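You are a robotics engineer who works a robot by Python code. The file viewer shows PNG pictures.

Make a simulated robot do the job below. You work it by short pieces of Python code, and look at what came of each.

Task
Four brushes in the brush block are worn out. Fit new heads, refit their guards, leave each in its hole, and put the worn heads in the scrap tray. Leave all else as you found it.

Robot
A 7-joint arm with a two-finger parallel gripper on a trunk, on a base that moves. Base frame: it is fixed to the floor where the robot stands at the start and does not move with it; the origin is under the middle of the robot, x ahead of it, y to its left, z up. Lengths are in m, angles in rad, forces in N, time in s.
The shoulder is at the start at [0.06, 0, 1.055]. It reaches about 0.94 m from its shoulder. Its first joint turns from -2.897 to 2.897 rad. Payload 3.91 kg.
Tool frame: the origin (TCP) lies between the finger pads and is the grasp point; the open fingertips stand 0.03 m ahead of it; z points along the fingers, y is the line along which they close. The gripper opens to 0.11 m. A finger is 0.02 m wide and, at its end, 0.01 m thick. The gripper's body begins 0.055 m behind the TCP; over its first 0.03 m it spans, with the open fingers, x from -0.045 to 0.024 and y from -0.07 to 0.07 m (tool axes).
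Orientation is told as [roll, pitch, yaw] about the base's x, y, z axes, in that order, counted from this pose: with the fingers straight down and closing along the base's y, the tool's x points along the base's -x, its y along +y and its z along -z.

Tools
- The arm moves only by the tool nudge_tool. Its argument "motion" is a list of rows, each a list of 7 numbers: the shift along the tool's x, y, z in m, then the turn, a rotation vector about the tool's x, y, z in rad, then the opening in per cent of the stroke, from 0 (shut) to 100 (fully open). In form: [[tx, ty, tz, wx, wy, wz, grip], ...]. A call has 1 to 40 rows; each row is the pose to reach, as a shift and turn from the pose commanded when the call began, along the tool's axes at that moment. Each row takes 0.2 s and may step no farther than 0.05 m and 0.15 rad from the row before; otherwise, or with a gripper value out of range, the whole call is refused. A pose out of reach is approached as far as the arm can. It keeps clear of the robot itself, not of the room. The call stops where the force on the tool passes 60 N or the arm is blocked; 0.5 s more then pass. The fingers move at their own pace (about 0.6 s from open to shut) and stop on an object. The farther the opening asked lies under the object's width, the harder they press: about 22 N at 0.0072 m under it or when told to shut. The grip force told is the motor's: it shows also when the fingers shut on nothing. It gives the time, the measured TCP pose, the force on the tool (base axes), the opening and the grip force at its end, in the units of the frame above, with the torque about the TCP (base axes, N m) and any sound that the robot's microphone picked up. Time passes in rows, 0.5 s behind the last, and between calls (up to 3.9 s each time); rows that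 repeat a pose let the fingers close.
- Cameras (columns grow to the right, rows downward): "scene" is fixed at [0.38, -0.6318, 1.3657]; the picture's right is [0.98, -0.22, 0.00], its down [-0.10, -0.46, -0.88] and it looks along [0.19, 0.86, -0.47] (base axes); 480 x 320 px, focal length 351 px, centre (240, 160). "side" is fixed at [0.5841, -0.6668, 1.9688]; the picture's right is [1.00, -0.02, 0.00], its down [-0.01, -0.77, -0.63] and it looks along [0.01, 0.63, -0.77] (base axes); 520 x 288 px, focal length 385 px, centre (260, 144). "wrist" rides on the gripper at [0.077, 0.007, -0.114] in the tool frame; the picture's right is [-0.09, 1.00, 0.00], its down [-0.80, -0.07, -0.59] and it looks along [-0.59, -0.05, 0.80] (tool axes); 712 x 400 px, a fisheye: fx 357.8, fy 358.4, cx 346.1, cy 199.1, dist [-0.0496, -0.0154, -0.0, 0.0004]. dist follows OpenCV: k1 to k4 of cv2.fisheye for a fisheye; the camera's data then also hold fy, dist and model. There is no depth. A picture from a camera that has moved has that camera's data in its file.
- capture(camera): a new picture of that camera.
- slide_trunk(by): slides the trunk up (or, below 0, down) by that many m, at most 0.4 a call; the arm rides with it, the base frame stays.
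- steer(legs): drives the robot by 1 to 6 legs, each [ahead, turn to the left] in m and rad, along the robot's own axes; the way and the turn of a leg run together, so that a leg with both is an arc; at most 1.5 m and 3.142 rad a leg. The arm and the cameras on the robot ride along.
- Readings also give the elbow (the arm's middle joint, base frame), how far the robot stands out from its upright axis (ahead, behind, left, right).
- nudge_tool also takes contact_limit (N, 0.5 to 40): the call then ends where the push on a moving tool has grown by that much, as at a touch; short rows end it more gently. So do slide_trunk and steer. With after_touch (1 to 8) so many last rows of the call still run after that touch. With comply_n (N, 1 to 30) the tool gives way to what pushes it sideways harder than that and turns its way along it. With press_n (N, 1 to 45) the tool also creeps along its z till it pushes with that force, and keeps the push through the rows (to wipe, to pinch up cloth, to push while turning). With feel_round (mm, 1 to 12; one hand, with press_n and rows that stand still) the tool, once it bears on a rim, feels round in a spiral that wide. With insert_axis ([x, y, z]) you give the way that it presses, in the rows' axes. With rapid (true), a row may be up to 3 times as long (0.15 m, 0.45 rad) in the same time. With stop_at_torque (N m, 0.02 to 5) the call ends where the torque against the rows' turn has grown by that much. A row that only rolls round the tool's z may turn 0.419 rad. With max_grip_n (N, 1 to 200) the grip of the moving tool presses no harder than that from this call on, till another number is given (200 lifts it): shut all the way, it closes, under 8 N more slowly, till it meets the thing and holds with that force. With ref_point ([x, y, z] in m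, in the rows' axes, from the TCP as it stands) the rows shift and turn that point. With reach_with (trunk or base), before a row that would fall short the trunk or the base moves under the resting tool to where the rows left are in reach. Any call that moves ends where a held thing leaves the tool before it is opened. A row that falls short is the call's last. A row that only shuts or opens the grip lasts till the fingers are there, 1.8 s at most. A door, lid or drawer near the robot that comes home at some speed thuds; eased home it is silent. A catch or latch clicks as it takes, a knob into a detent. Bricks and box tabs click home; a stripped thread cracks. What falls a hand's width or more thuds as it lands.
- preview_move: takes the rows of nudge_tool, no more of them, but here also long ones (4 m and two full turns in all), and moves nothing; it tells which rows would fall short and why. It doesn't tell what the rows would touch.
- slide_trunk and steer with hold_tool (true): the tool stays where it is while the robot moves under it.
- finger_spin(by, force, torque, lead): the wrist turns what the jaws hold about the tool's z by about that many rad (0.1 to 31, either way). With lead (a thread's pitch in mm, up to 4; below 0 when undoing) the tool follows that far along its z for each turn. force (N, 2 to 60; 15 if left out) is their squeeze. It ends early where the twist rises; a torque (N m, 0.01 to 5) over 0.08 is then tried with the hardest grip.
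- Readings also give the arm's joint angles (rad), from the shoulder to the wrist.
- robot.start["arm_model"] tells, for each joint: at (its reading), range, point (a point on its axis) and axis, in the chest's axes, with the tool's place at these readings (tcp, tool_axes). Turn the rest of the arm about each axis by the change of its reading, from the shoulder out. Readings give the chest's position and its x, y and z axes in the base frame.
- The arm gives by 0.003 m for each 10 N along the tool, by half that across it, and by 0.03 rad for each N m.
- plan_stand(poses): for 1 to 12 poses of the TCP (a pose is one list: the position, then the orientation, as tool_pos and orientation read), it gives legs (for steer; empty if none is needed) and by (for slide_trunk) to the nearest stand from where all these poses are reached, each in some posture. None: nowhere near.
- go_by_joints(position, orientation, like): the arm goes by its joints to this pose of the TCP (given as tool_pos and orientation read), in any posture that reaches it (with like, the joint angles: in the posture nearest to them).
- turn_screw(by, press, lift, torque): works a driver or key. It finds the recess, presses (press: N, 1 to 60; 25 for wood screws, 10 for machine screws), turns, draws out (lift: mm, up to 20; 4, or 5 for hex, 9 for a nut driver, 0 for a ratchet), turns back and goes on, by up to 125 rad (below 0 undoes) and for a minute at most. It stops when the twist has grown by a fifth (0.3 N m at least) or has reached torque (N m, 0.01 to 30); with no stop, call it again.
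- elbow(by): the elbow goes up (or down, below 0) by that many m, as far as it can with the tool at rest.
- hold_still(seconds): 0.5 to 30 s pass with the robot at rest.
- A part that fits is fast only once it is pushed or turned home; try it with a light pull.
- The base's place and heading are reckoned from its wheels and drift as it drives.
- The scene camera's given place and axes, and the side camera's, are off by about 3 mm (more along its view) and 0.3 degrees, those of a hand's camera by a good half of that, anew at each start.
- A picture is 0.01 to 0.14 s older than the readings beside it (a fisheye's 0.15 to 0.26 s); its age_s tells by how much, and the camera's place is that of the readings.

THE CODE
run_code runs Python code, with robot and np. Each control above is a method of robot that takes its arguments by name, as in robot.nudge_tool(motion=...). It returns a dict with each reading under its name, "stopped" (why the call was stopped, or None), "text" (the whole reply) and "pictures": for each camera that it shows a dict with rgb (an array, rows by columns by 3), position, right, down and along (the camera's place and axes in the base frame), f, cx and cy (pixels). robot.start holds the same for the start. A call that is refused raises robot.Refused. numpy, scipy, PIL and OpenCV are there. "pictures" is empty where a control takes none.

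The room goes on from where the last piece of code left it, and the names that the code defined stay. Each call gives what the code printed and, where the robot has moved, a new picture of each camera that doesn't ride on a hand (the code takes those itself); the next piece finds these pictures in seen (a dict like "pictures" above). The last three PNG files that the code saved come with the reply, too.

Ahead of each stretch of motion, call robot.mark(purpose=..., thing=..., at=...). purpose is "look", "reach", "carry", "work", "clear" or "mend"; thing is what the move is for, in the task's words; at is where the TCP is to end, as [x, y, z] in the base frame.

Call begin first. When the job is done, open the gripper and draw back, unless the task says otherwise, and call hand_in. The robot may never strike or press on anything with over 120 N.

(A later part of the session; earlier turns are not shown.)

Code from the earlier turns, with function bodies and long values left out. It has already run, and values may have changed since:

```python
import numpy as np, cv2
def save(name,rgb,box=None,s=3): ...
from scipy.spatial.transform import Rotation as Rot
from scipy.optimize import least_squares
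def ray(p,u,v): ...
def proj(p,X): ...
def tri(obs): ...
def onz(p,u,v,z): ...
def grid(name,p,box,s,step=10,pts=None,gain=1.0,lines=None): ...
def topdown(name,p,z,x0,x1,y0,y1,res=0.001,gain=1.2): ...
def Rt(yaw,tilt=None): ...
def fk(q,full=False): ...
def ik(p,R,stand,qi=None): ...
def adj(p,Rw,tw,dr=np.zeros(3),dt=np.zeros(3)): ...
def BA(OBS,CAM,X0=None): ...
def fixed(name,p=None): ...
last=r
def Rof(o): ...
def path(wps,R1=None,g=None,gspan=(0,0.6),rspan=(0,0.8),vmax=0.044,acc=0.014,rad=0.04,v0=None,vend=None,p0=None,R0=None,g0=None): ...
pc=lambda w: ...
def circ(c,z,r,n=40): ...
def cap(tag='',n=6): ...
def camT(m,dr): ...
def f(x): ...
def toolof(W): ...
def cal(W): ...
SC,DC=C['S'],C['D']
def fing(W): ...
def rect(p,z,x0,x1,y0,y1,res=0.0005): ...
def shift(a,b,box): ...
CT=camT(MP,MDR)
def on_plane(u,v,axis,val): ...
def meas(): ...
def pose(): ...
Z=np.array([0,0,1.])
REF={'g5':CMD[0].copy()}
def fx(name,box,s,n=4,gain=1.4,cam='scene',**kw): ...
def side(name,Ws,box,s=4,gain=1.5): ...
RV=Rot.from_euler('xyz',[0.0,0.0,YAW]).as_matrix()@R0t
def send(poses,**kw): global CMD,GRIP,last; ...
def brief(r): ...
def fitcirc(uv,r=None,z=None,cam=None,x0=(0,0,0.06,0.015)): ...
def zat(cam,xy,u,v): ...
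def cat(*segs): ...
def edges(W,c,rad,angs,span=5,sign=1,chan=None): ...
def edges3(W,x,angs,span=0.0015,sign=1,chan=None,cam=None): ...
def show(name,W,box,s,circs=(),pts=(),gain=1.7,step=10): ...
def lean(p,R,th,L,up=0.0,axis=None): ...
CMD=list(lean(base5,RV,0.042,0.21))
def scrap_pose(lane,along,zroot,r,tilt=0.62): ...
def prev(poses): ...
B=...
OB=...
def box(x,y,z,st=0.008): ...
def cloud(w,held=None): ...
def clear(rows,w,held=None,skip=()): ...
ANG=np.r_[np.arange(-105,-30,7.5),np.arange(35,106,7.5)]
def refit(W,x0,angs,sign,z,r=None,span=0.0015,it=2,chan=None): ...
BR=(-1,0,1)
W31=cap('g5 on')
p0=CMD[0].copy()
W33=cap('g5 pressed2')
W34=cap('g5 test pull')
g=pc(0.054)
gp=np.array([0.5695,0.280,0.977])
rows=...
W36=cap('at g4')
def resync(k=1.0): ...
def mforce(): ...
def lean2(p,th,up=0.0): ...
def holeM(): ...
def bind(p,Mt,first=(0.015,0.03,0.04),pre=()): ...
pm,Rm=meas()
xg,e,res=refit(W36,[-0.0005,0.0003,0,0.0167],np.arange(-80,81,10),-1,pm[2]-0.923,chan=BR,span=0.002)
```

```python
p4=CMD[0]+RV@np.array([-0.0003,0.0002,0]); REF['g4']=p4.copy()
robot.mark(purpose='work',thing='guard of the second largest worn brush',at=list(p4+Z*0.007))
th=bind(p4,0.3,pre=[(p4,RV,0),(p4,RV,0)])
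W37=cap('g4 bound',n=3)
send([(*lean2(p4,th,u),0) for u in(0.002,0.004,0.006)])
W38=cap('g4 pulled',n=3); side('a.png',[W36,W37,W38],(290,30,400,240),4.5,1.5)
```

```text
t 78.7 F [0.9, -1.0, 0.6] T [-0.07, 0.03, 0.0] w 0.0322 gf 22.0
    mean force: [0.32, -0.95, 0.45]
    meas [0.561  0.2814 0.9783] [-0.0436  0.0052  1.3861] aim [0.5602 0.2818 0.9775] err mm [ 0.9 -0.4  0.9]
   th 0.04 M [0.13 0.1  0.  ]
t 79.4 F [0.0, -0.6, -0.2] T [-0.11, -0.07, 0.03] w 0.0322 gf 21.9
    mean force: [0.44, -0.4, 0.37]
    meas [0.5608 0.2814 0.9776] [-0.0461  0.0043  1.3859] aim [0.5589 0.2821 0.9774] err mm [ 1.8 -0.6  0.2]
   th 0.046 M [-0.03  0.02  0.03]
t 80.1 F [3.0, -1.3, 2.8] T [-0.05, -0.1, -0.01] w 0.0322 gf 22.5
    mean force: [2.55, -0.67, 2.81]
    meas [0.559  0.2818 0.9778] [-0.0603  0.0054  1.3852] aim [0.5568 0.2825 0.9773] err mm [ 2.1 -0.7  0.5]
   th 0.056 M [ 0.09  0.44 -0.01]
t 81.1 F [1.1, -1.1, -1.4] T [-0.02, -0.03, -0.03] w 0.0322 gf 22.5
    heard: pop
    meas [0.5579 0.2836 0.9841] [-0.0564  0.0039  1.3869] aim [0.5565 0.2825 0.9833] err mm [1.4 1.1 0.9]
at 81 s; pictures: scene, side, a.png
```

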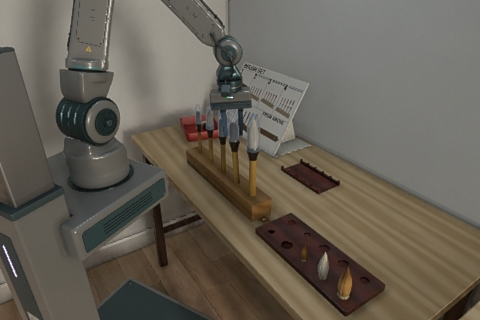

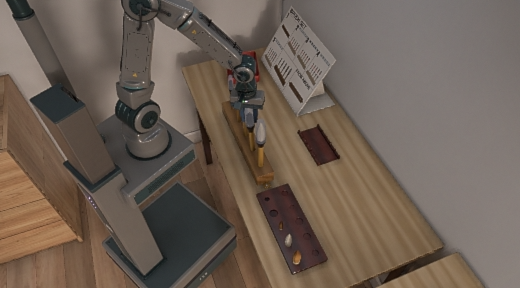

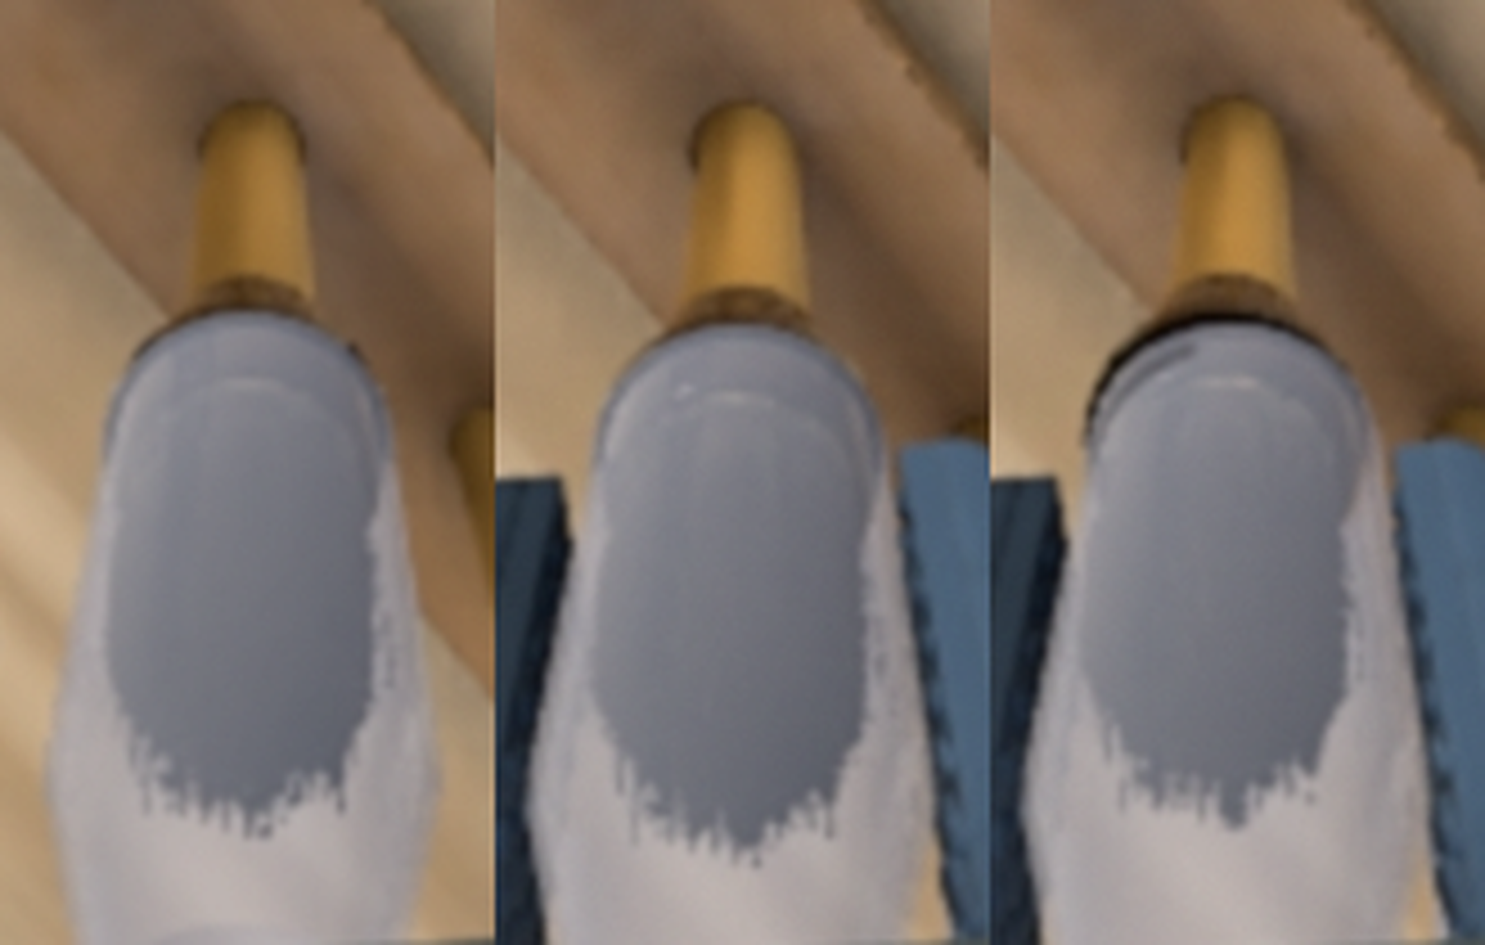

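```python
def unlean(p,th):
    return [(*lean2(p,t,u),0) for t,u in((th*0.6,0.007),(th*0.2,0.009),(0,0.016))]
def park_guard(k,p,th,P,zg,rg,ztop,gopen):
    robot.mark(purpose='carry',thing=NAME[k]+': guard',at=[*P,0.7302+zg])
    r1=unlean(p,th); q=r1[-1][0]; zt=ztop+zg+0.035
    r2=path([[*q[:2],zt],[*P,zt-0.01],[*P,0.7302+zg+0.006]],RV,p0=q,R0=RV,g=0,g0=0,rad=[0.025,0.08],v0=0.014,vend=0.006)
    c=clear(r1+r2,2*rg,(rg,zg),skip=('b%d'%k,)); print(c); assert all(v[0]>=0.010 for v in c.values())
    send(r1+r2)
    W=cap('g%d over park'%k,n=3); p0=CMD[0].copy()
    r=send([(p0-Z*d,RV,0) for d in(0.003,0.006,0.009,0.012,0.015)],contact_limit=2.5)
    assert r['stopped']
    REF['park%d'%k]=CMD[0].copy(); return cap('g%d parked'%k)
NAME={5:'largest worn brush',4:'second largest worn brush',3:'middle worn brush',1:'smallest worn brush'}
P4=np.array([0.712,0.29])
W39=park_guard(4,p4,th,P4,0.0545,0.0168,0.985,pc(0.052))
show('a.png',W39,(280,70,410,250),5,gain=1.5)
q=fx('b.png',(222,110,252,160),20,n=8,gain=1.8,step=5)
print([(v,round(float(zat(SC,B[4],236,v)),4)) for v in range(120,155,5)])
```

```text
{'b3': (0.037, 0), 'b5': (0.023, 0)}
t 84.9 F [0.1, 0.2, -0.5] T [0.02, 0.0, 0.01] w 0.0322 gf 21.6
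    meas [0.7132 0.2883 0.7903] [-0.0023  0.0032  1.3835] aim [0.712  0.29   0.7907] err mm [ 1.2 -1.7 -0.4]
t 86.3 F [0.1, 0.6, 0.4] T [-0.01, 0.0, -0.01] w 0.0322 gf 22.4
    stopped in row 4: the force on the tool changed by as much as was asked; the commanded pose now lies on the row's line, as far along as the tool got
    meas [0.7122 0.289  0.7859] [-0.002   0.0019  1.3839] aim [0.712  0.29   0.7757] err mm [ 0.2 -1.  10.2]
[(120, 0.9921), (125, 0.9769), (130, 0.9615), (135, 0.9458), (140, 0.9299), (145, 0.9138), (150, 0.8975)]
at 86 s; pictures: scene, side, a.png, b.png
```

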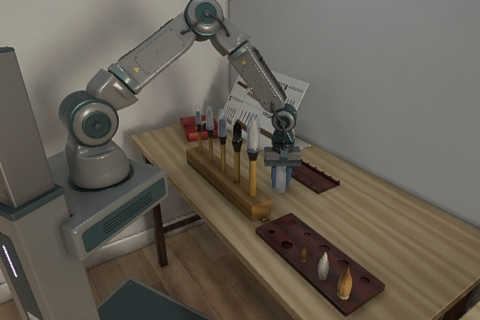

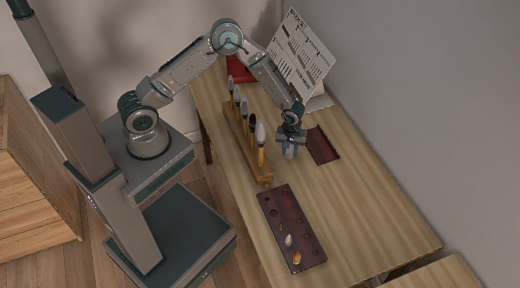

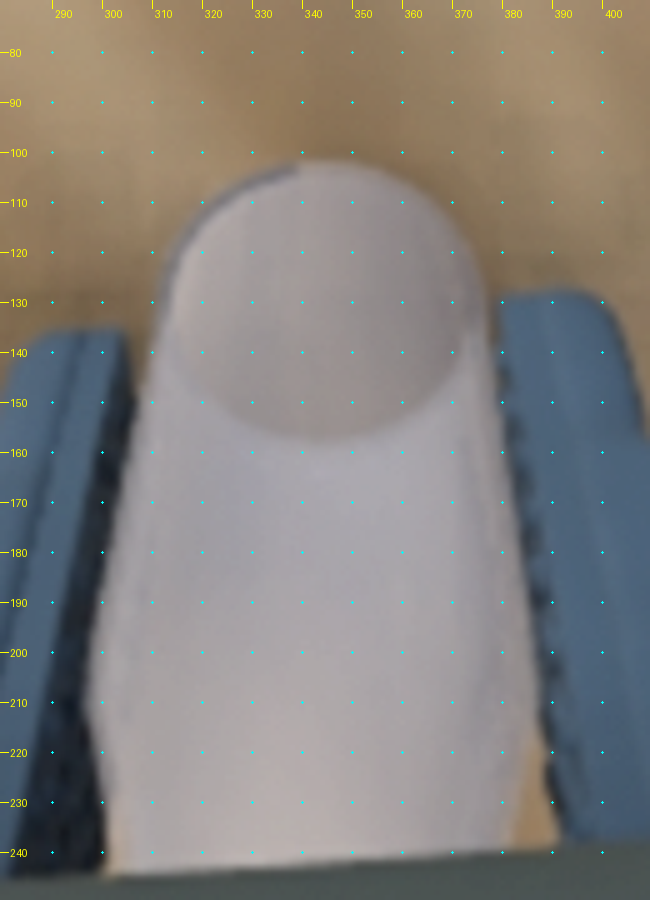

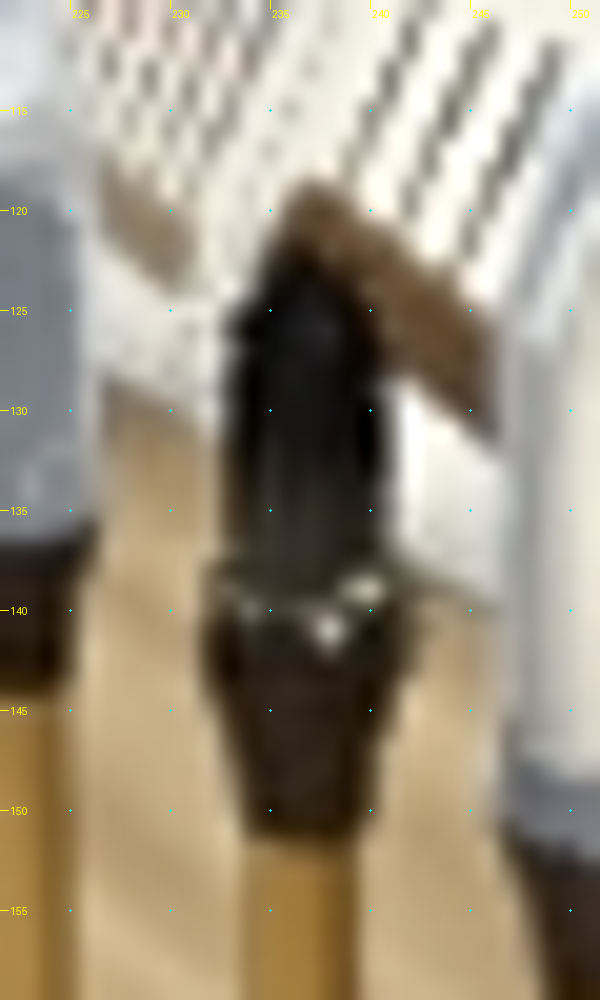

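```python
SH={5:0.9312,4:0.9235,3:0.9153,1:0.898}; RIM={5:0.942,4:0.934,3:0.925,1:0.906}
def to_worn(k,xy,ztop,gopen,gtop,rg):
    gp=np.array([*xy,RIM[k]+0.037]); p0=CMD[0].copy()
    OB['b%d'%k]=[np.array(xy),ztop,rg]; OB['park']=[p0[:2].copy(),gtop,rg]
    robot.mark(purpose='reach',thing=NAME[k]+': worn head',at=list(gp))
    zt=ztop+0.075
    rows=[(p0,RV,gopen)]+path([[*p0[:2],zt],[*xy,zt],gp],RV,g=gopen,g0=gopen,rad=[0.10,0.035],v0=0.012,vend=0.006)
    c=clear(rows,gopen*0.0011); print(c); assert all(v[0]>=0.004 for v in c.values())
    send(rows); resync(0.7)
    return cap('at worn%d'%k)
W40=to_worn(4,(0.5695,0.2803),0.99,pc(0.052),0.827,0.0168)
pm,Rm=meas()
xf,e,res=refit(W40,[0,0,0,0.0167],ANG[1:-1],1,pm[2]-SH[4],span=0.0025); print('shoulder',xf.round(5),res)
show('a.png',W40,(280,60,410,250),6,[xf],e,gain=1.8)
```

```text
{'b3': (0.025, 14), 'b4': (0.009, 12), 'b5': (0.023, 14), 'park': (0.009, 0)}
t 89.7 F [0.2, 0.1, 0.2] T [0.02, 0.0, -0.01] w 0.0522 gf 0.0
    meas [0.5722 0.2815 0.968 ] [-0.0038  0.0031  1.3865] aim [0.5695 0.2803 0.971 ] err mm [ 2.7  1.2 -3. ]
shoulder [-0.       0.001    0.04439  0.01656] 0.04470588235294117
at 90 s; pictures: scene, side, a.png
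```

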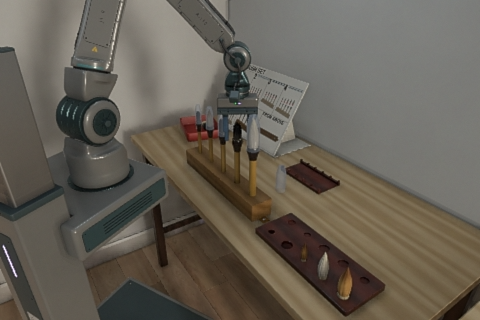

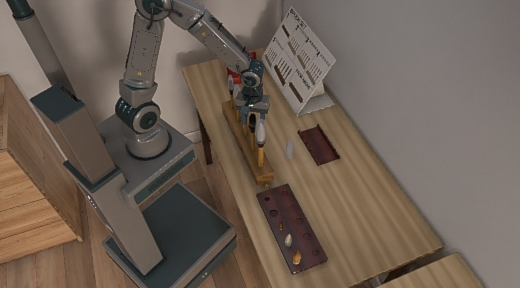

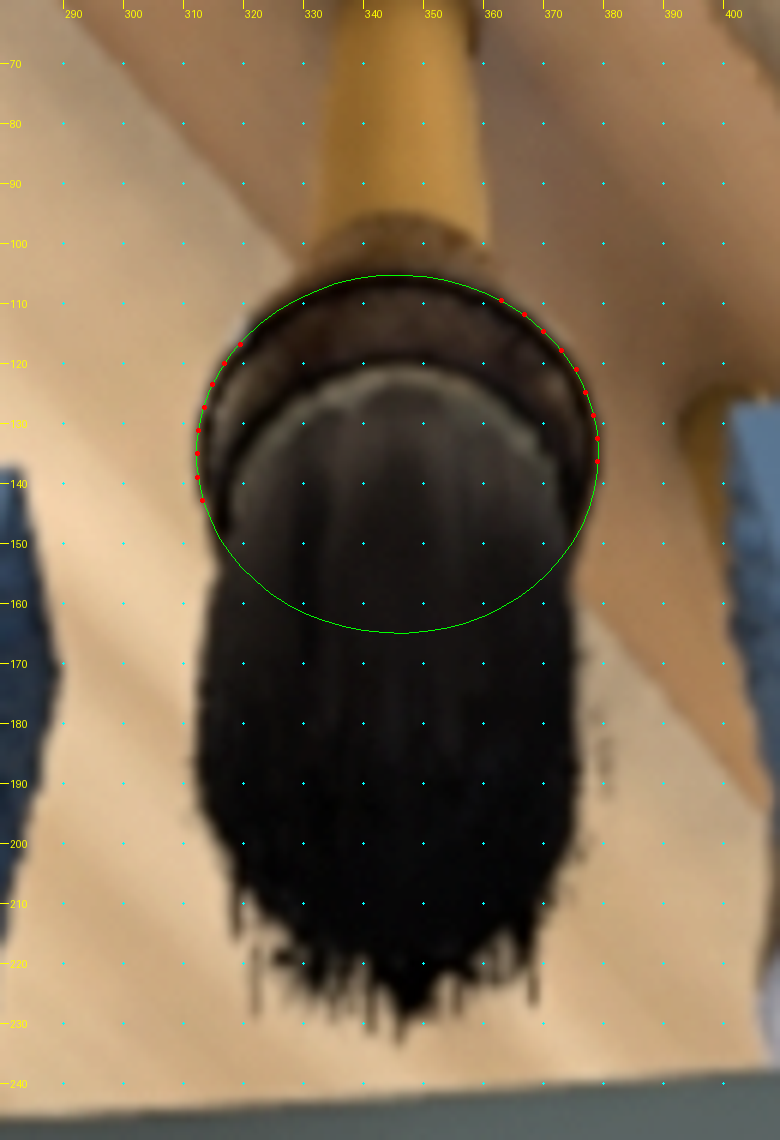

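```python
def bind(p,Mt,first=(0.02,0.04,0.05),pre=()):
    th=first[-1]; send(list(pre)+[(*lean2(p,t),0) for t in first]+[(*lean2(p,th),0)])
    for _ in range(5):
        M,m=holeM(); print('   th',round(th,4),'M',M.round(2))
        if m>=Mt or th>=0.09: break
        th+=0.010 if m<0.25 else 0.005
        send([(*lean2(p,th),0)]*2)
    return th
ph=CMD[0]+RV@np.array([0,0.0007,-0.002]); REF['h4']=ph.copy()
robot.mark(purpose='work',thing=NAME[4]+': worn head',at=list(ph+Z*0.007))
th=bind(ph,0.5,pre=[(ph,RV,0),(ph,RV,0),(ph,RV,0)])
W41=cap('h4 bound',n=3)
send([(*lean2(ph,th,u),0) for u in(0.002,0.004,0.006,0.007)])
W42=cap('h4 pulled',n=3); side('a.png',[W40,W41,W42],(290,30,400,240),4.5,1.8)
```

```text
t 91.3 F [1.6, 0.3, -0.4] T [-0.03, -0.15, 0.02] w 0.0272 gf 22.4
    meas [0.5595 0.2834 0.971 ] [-5.8400e-02  1.2000e-03  1.3859e+00] aim [0.5606 0.2831 0.9707] err mm [-1.1  0.3  0.3]
   th 0.05 M [-0.09  0.18  0.02]
t 91.7 F [1.8, -0.3, -0.5] T [-0.02, -0.27, 0.03] w 0.0272 gf 21.6
    meas [0.5583 0.2827 0.9715] [-6.0100e-02  1.3000e-03  1.3854e+00] aim [0.5585 0.2835 0.9706] err mm [-0.3 -0.8  1. ]
   th 0.06 M [0.04 0.1  0.03]
t 92.2 F [5.1, -1.0, -0.7] T [-0.04, -0.25, -0.01] w 0.0272 gf 22.1
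    meas [0.5573 0.2833 0.9712] [-6.8700e-02 -1.2000e-03  1.3871e+00] aim [0.5565 0.2839 0.9704] err mm [ 0.8 -0.5  0.7]
   th 0.07 M [ 0.17  0.8  -0.01]
t 93.4 F [2.0, -0.3, -0.3] T [-0.03, -0.23, 0.03] w 0.0268 gf 22.4
    heard: pop
    meas [0.5541 0.2823 0.9773] [-0.0666  0.      1.3879] aim [0.556  0.2839 0.9774] err mm [-2.  -1.6 -0.1]
at 93 s; pictures: scene, side, a.png
```

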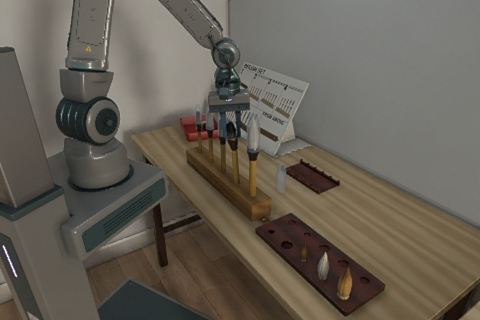

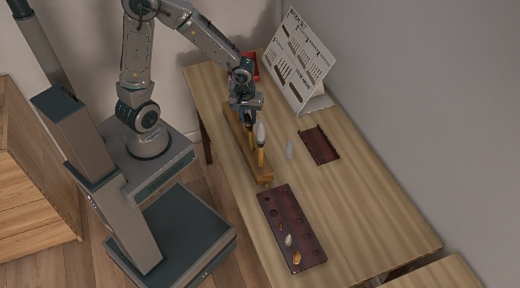

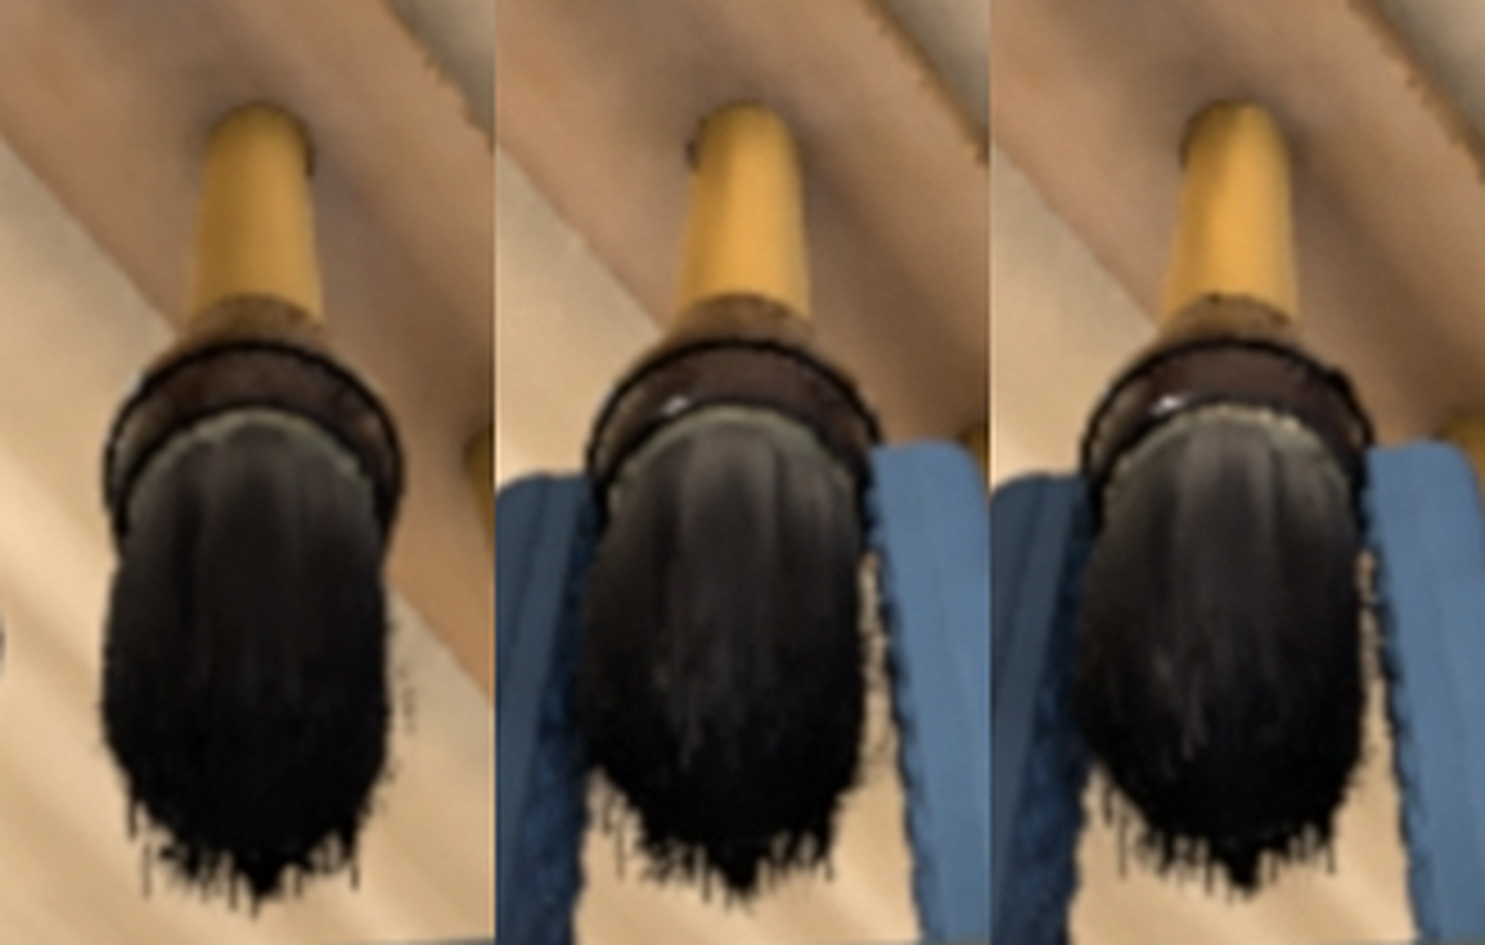

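```python
robot.mark(purpose='carry',thing=NAME[4]+': worn head',at=[0.48,0.84,0.79])
r=send([(*lean2(ph,t,u),0) for t,u in((0.045,0.006),(0.02,0.005),(0.0,0.007),(0,0.014),(0,0.024),(0,0.030))])
W43=cap('worn4 out'); show('a.png',W43,(280,30,410,250),5,gain=1.8)
q=fx('b.png',(215,100,265,190),12,n=8,gain=1.8,step=5)
```

```text
t 95.1 F [-0.3, -1.1, -0.5] T [-0.04, -0.03, -0.04] w 0.0267 gf 22.1
    meas [0.5691 0.2809 1.0005] [-1.1200e-02 -1.0000e-04  1.3859e+00] aim [0.5707 0.2813 1.0009] err mm [-1.6 -0.3 -0.4]
at 95 s; pictures: scene, side, a.png, b.png
```

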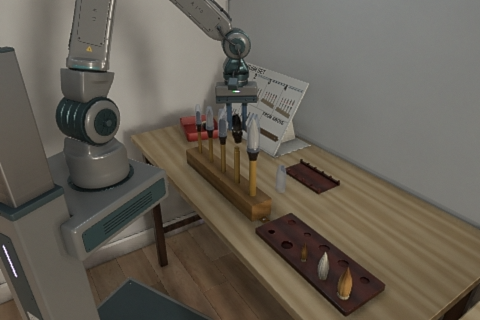

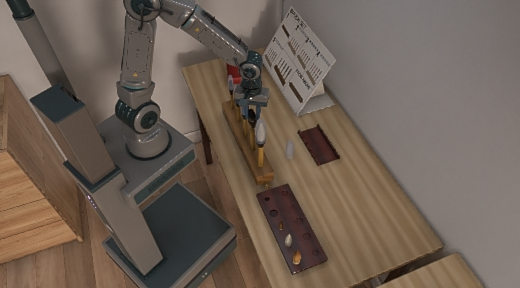

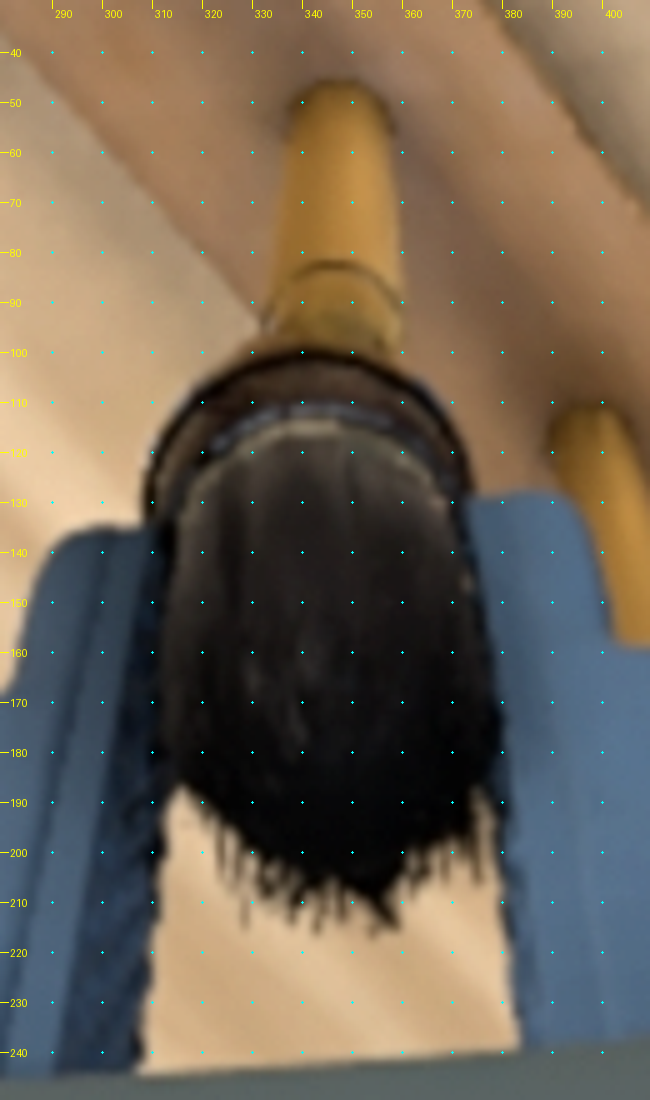

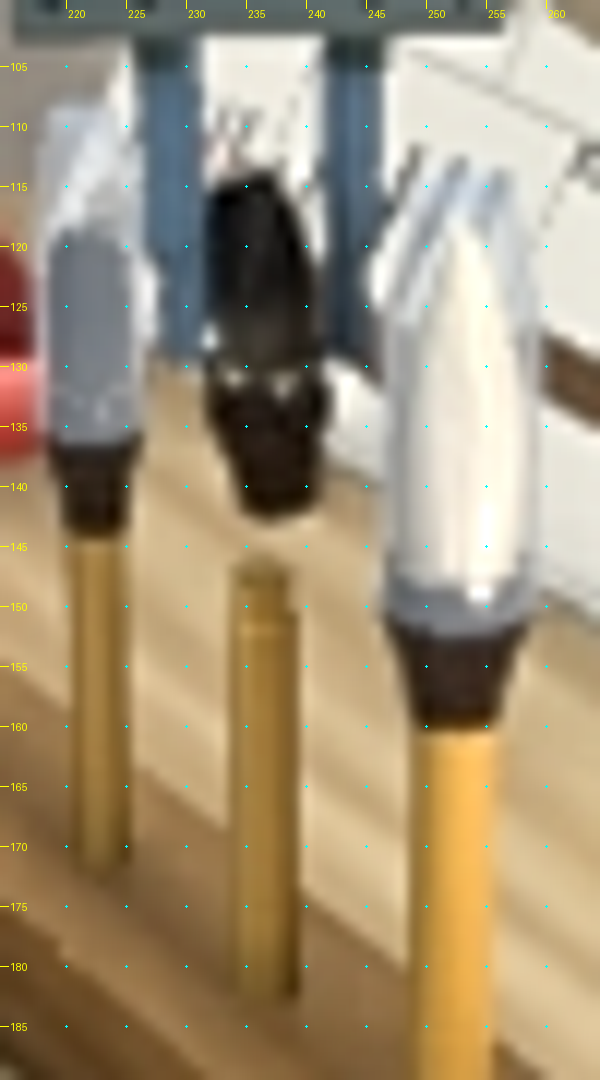

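```python
W43=cap('ferrule4 off',n=12)
show('a.png',W43,(295,65,390,225),7,gain=2.2,step=5)
Sq=fx('b.png',(222,100,252,160),20,n=16,gain=1.8,step=5)
Dq=fx('c.png',(235,90,275,155),18,n=16,gain=1.8,step=5,cam='side')
pm,Rm=meas(); print(pm,last['tool_pos'])
w=last['gripper_width']/2+0.0006
for s in(-1,1):
    for xx in(0.01,-0.01): print(s,xx,proj(SC,pm+Rm@np.array([xx,s*(w+0.005),0.03])).round(1),proj(DC,pm+Rm@np.array([xx,s*(w+0.005),0.03])).round(1))
```

```text
[0.56848922 0.28097977 1.00119411] [0.5697, 0.2809, 0.9992]
-1 0.01 [242.4 128.1] [256.2 119. ]
-1 -0.01 [242.3 125.3] [257.3 114.9]
1 0.01 [229.  128.3] [245.6 117.5]
1 -0.01 [229.1 125.5] [246.9 113.5]
at 95 s; pictures: a.png, b.png, c.png
```

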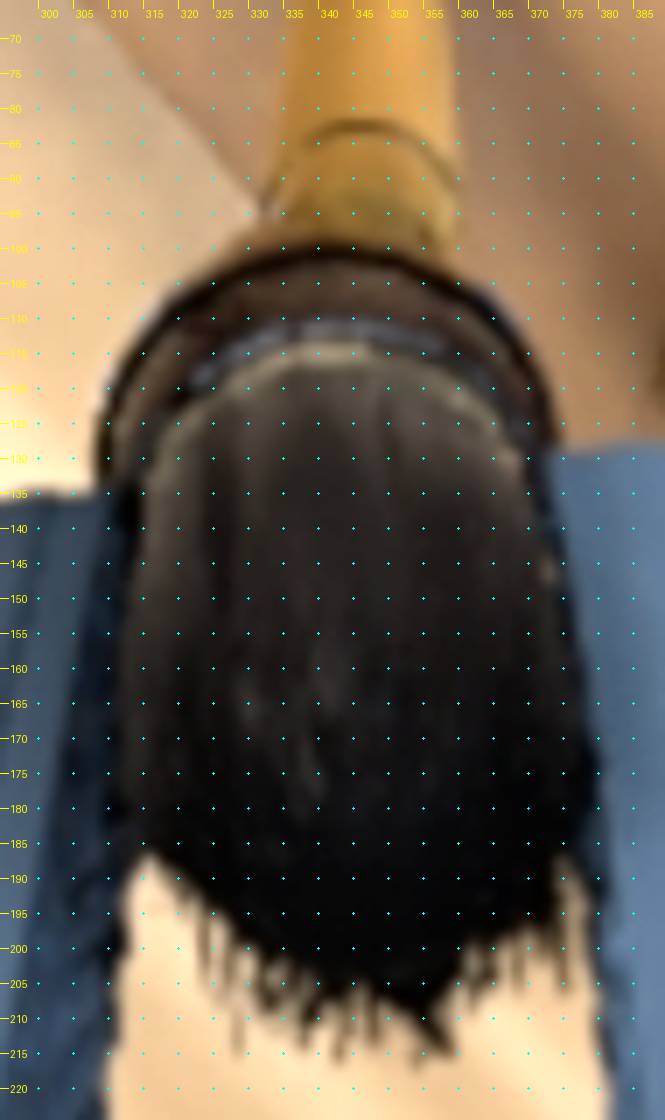

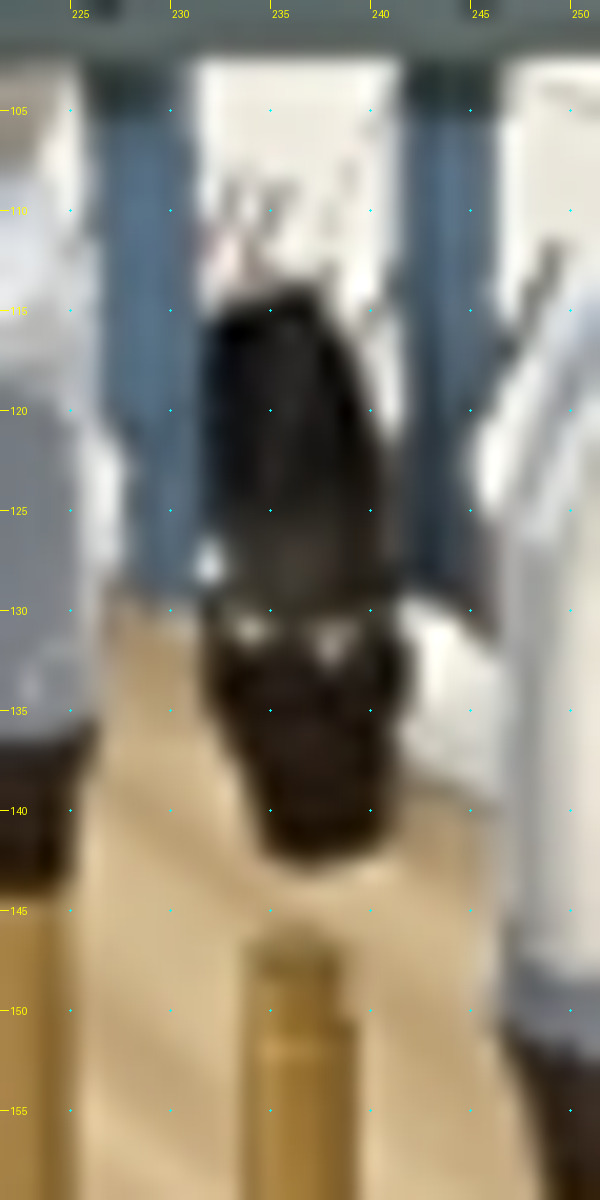

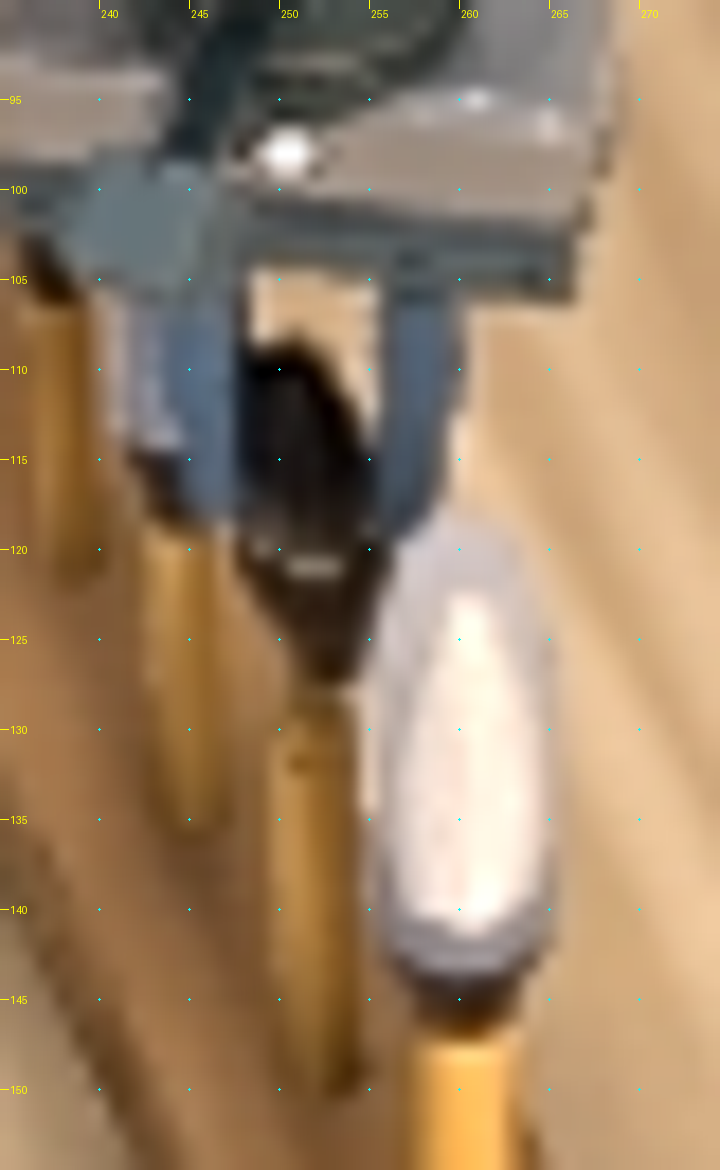

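```python
DZ=0.005
z40=0.968-(0.9235+DZ)
x40,e,res=refit(W40,[0,0.001,0,0.0161],ANG[1:-1],1,z40); print('W40 shoulder',x40.round(5),res)
ap40=on_plane(347.5,228.5,2,0.968-(0.986+DZ)); print('apex',ap40.round(4)); v40=ap40-x40[:3]
rs=x40[3]
# tilted circle fit in W43
def tcirc(c,n,r,angs):
    n=n/np.linalg.norm(n); a=np.cross([0,1,0],n); a/=np.linalg.norm(a); b=np.cross(n,a); t=np.radians(angs)
    return c+r*(np.cos(t)[:,None]*a+np.sin(t)[:,None]*b)
x43,e43,res=refit(W43,[0.002,-0.001,0,rs],np.r_[np.arange(-95,-25,7.5),np.arange(30,81,7.5)],1,0.043,span=0.002); print('W43 flat fit',x43.round(5),res)
def fitT(uv,r,apex_uv,v):
    def f(x):
        c=x[:3]; Q=Rot.from_rotvec([x[3],x[4],0]).as_matrix(); n=Q@Z; out=[]
        for u,w in uv:
            o,d=ray(CT,u,w); P=o+d*((c-o)@n)/(d@n); out.append((np.linalg.norm(P-c)-r)/0.0001)
        return np.r_[out,(proj(CT,c+Q@v)-apex_uv)/1.5]
    s=least_squares(f,[0.002,-0.001,0.043,0,0],x_scale=[.001,.001,.001,.01,.01]); return s.x,s.fun
xa,fun=fitT(e43,rs,(355.5,211),v40); print(xa.round(4),fun.round(1))
nA=Rot.from_rotvec([xa[3],xa[4],0]).apply(Z); botA=xa[:3]+nA*0.0285; print('axis',nA.round(3),'bottom',botA.round(4))
xh,res=fitcirc([(346.5,82.3),(338,85),(355,85),(333.5,91.5),(360,91)],z=pm[2]-0.901); print('handle shoulder',xh.round(5),res)
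q=dict(CT); q['rgb']=W43['rgb']; A=np.arange(0,361,6)
grid('a.png',q,(295,65,390,225),7,gain=2.2,lines=[tcirc(xa[:3],nA,rs,A),tcirc(botA,nA,0.0098,A),circ(xh[:2],xh[2],xh[3])])
SC2=dict(SC); SC2['position']=SC['position']+Z*0.0045; SC2['rgb']=Sq['rgb']
W_=lambda P: np.atleast_2d(P)@Rm.T+pm
grid('b.png',SC2,(222,100,252,160),20,gain=1.8,lines=[W_(tcirc(xa[:3],nA,rs,A)),W_(tcirc(botA,nA,0.0098,A)),W_(circ(xh[:2],xh[2],xh[3])),W_(np.array([botA,xa[:3]-nA*0.06]))])
```

```text
W40 shoulder [0.00236 0.00121 0.0395  0.01609] 0.049411764705882356
apex [-0.0011  0.0014 -0.023 ]
W43 flat fit [ 0.0039  -0.00074  0.043    0.01616] 0.10600000000000002
[ 0.0042 -0.0008  0.0418  0.079  -0.0587] [-0.6  0.8 -1.  -0.1 -0.9 -0.4  2.9  0.1 -1.7 -0.5  1.   0.3 -0.7 -0.1
  0.7 -0.5 -0.1]
axis [-0.059 -0.079  0.995] bottom [ 0.0025 -0.0031  0.0701]
handle shoulder [0.00164 0.00184 0.10019 0.00877] [ 0.01  0.09 -0.1  -0.06  0.06]
at 95 s; pictures: a.png, b.png
```

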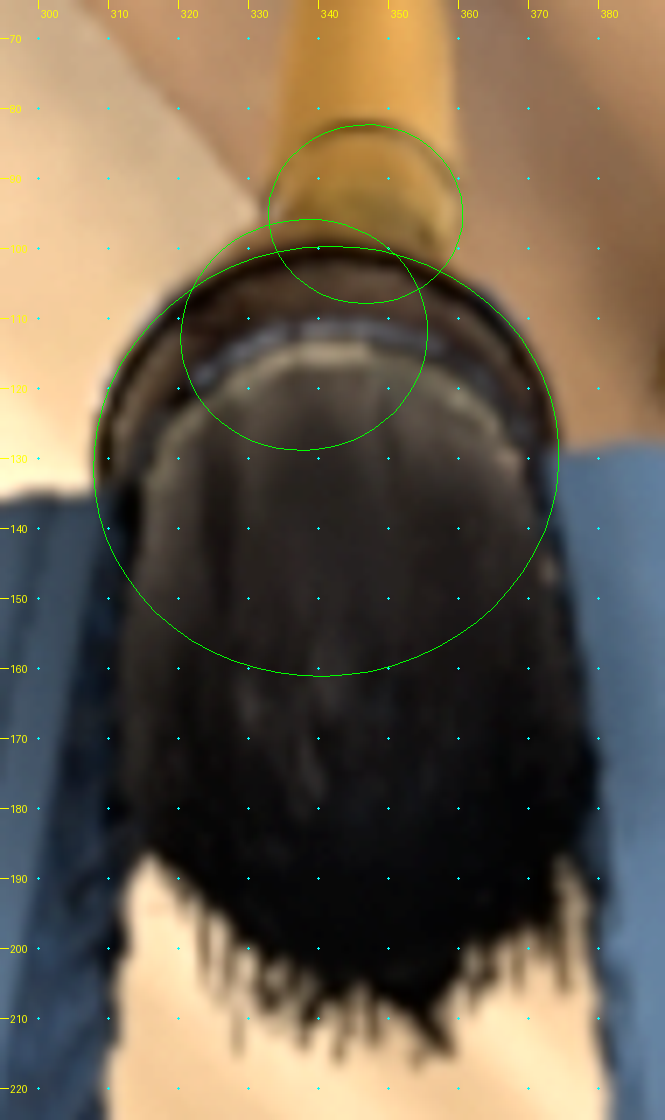

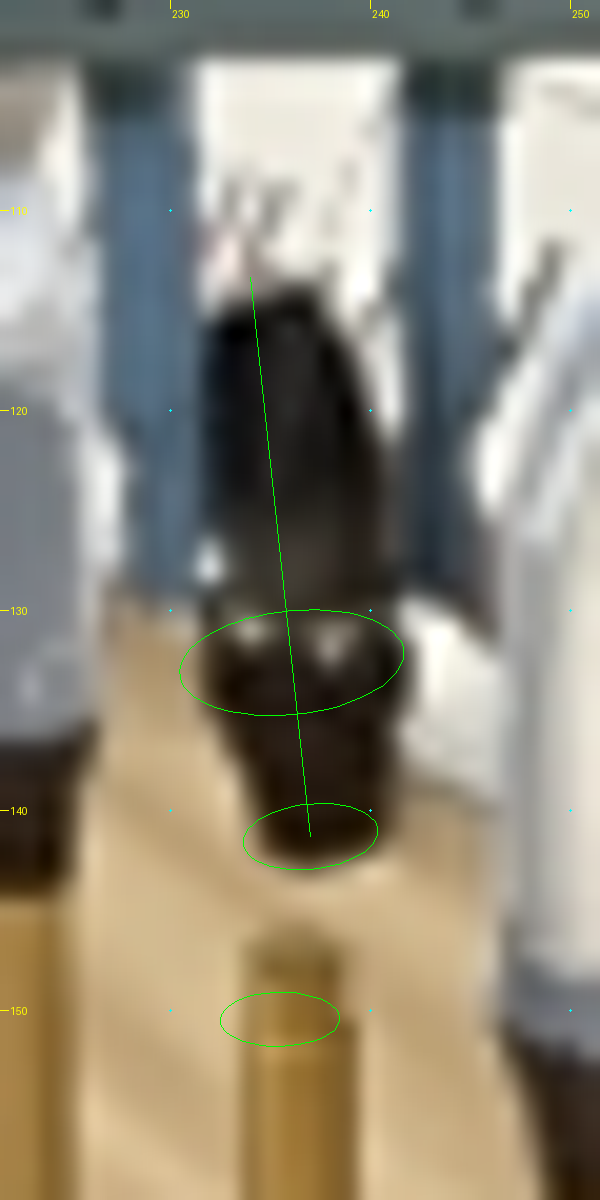

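```python
SC=dict(SC2); SC['cx']=SC['cx']+0.7
for k in SH: SH[k]+=DZ; RIM[k]+=DZ
for k in('b1','b2','b3','b4','b5'): OB[k][1]+=DZ
nW=Rm@nA; ax=np.cross(nW,-Z); Q=Rot.from_rotvec(ax/np.linalg.norm(ax)*np.arcsin(np.linalg.norm(ax)))
bW=pm+Rm@botA; hW=pm+Rm@xh[:3]; print(bW.round(4),hW.round(4))
goal=hW+Z*0.019
p0,R0=pose(); rows=[]
for f in(0.25,0.6,0.9,1.0):
    Qf=Rot.from_rotvec(Q.as_rotvec()*f).as_matrix()
    rows.append((p0+(Qf@(pm-bW)-(pm-bW))+(goal-bW)*f,Qf@R0,0))
print(rows[-1][0],clear(rows,0.027,skip=('b4',)))
robot.mark(purpose='mend',thing='ferrule of the second largest brush, back on its handle',at=list(rows[-1][0]-Z*0.019))
send(rows)
W44=cap('ferrule4 over peg',n=10); pm,Rm=meas()
x44,e44,res=refit(W44,x43,np.r_[np.arange(-95,-25,7.5),np.arange(30,81,7.5)],1,0.043); print(x44.round(5),res)
q=dict(CT); q['rgb']=W44['rgb']; hT=Rm.T@(hW-pm)
grid('a.png',q,(295,55,390,225),7,gain=2.2,step=5,lines=[tcirc(botA,nA,0.0098,A),tcirc(hT,nA,0.00877,A)])
Sq=fx('b.png',(222,105,252,165),20,n=16,gain=1.8,step=5)
Dq=fx('c.png',(235,90,275,155),18,n=16,gain=1.8,step=5,cam='side')
print((Rm@nA).round(3),(pm+Rm@botA).round(4))
```

```text
[0.5718 0.2778 0.9311] [0.5675 0.2795 0.901 ]
[0.57331768 0.28585454 0.98960353] {'b3': (0.037, 3), 'b5': (0.029, 0)}
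t 96.3 F [0.2, 0.5, 0.1] T [0.0, 0.03, 0.0] w 0.0267 gf 21.6
    meas [0.5726 0.2861 0.9893] [0.0796 0.056  1.3876] aim [0.5733 0.2859 0.9896] err mm [-0.7  0.3 -0.3]
[ 0.00378 -0.00071  0.043    0.01619] 0.10066666666666667
[-0.     0.003 -1.   ] [0.5694 0.2802 0.919 ]
at 96 s; pictures: scene, side, a.png, b.png, c.png
```

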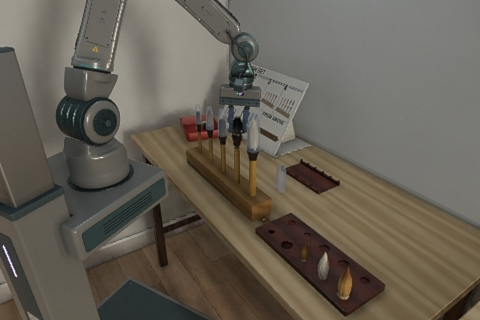

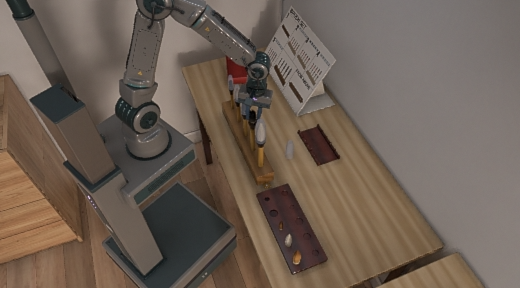

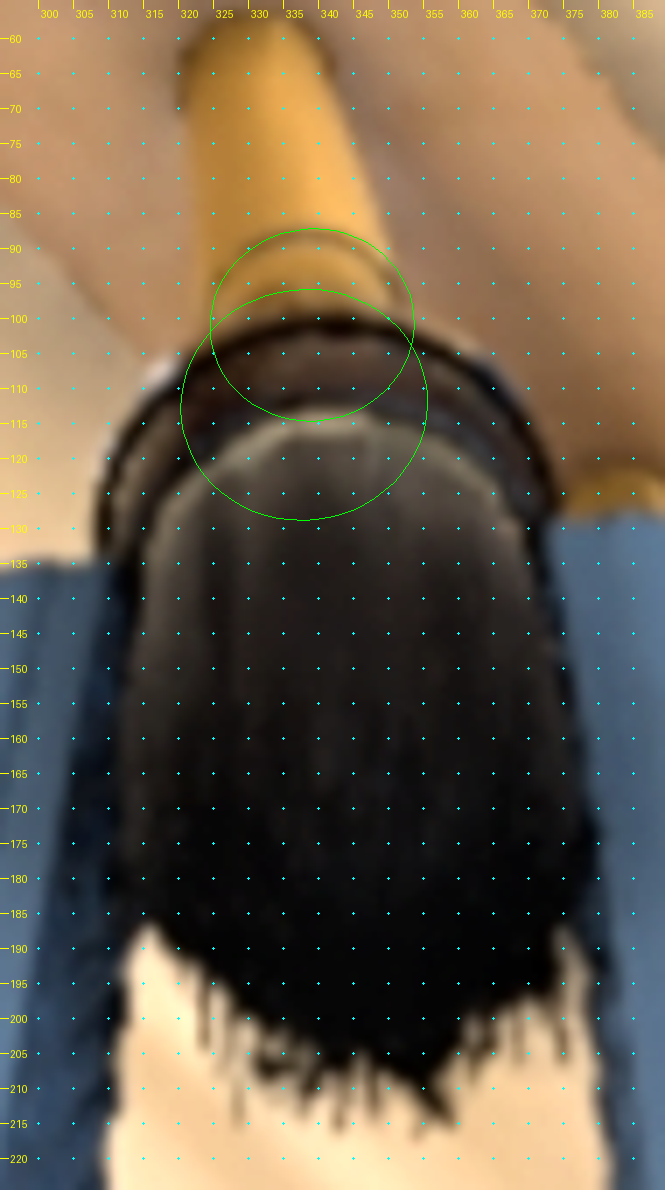

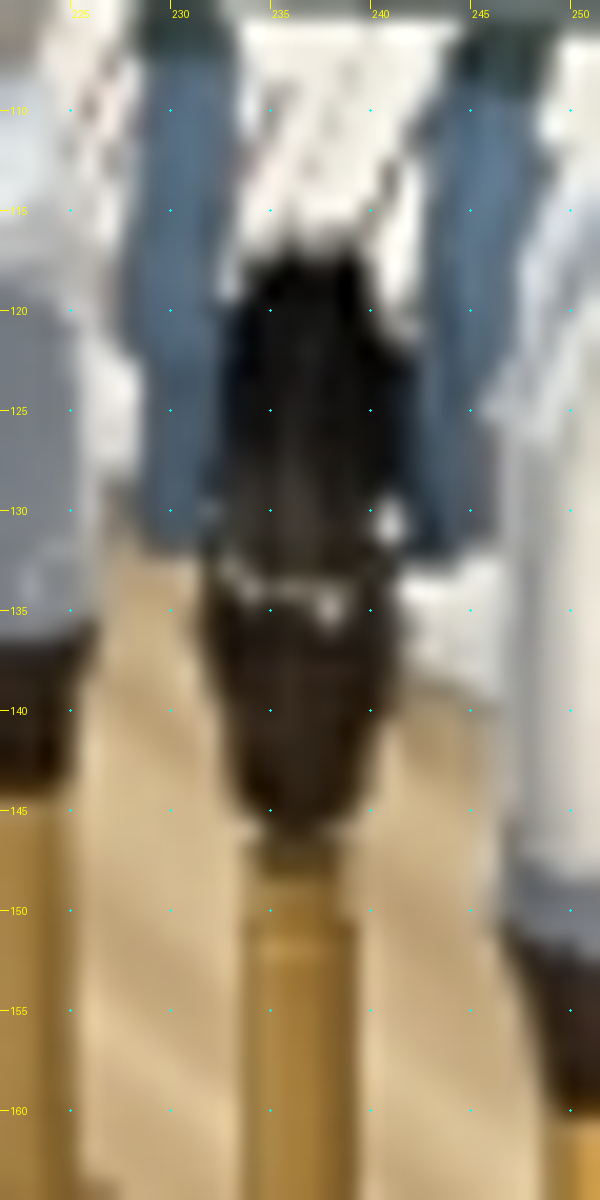

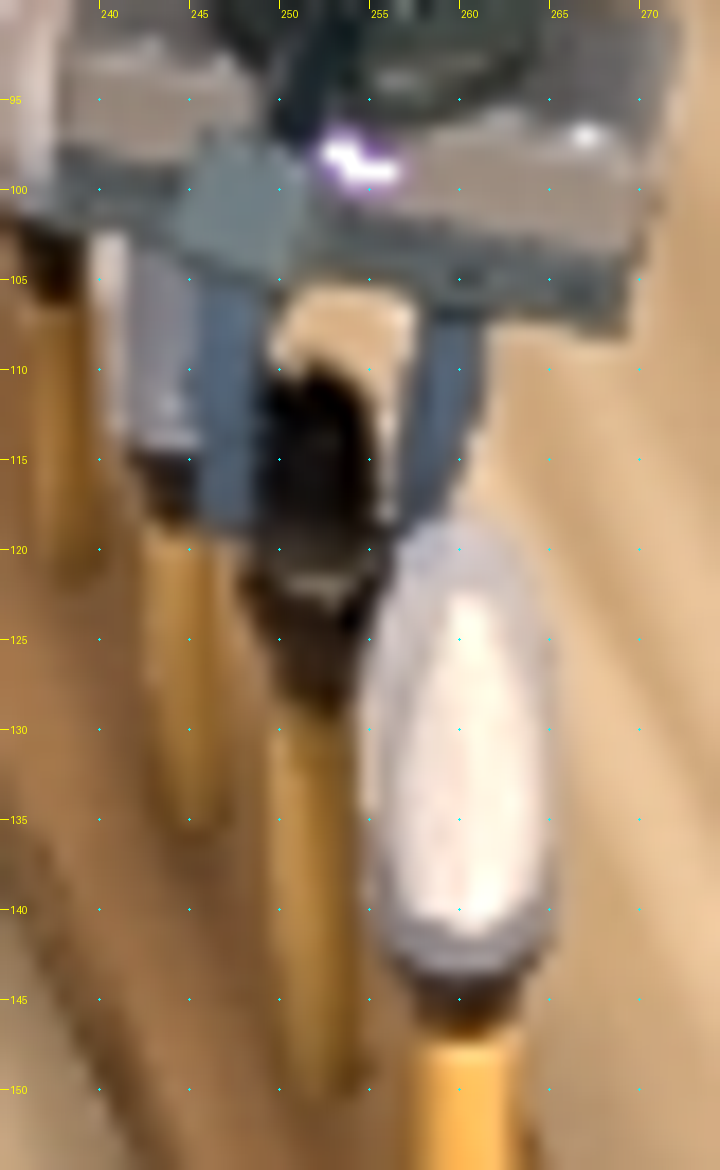

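```python
p0=CMD[0]+np.array([-0.0009,-0.0003,0]); Rc=CMD[1]
r=send([(p0-Z*d,Rc,0) for d in(0.001,0.004,0.007,0.010,0.013,0.016,0.019,0.022)],contact_limit=3)
W45=cap('ferrule4 down',n=6); side('a.png',[W40,W44,W45],(290,40,400,240),4.5,1.9)
Sq=fx('b.png',(222,105,252,165),20,n=10,gain=1.8,step=5)
```

```text
t 98.5 F [0.9, 0.1, -0.5] T [-0.04, -0.07, -0.02] w 0.0267 gf 22.1
    heard: snap | stopped in row 8: the force on the tool changed by as much as was asked; the commanded pose now lies on the row's line, as far along as the tool got
    meas [0.5707 0.2836 0.9716] [0.0784 0.0592 1.3873] aim [0.5724 0.2856 0.9676] err mm [-1.7 -1.9  4. ]
at 99 s; pictures: scene, side, a.png, b.png
```

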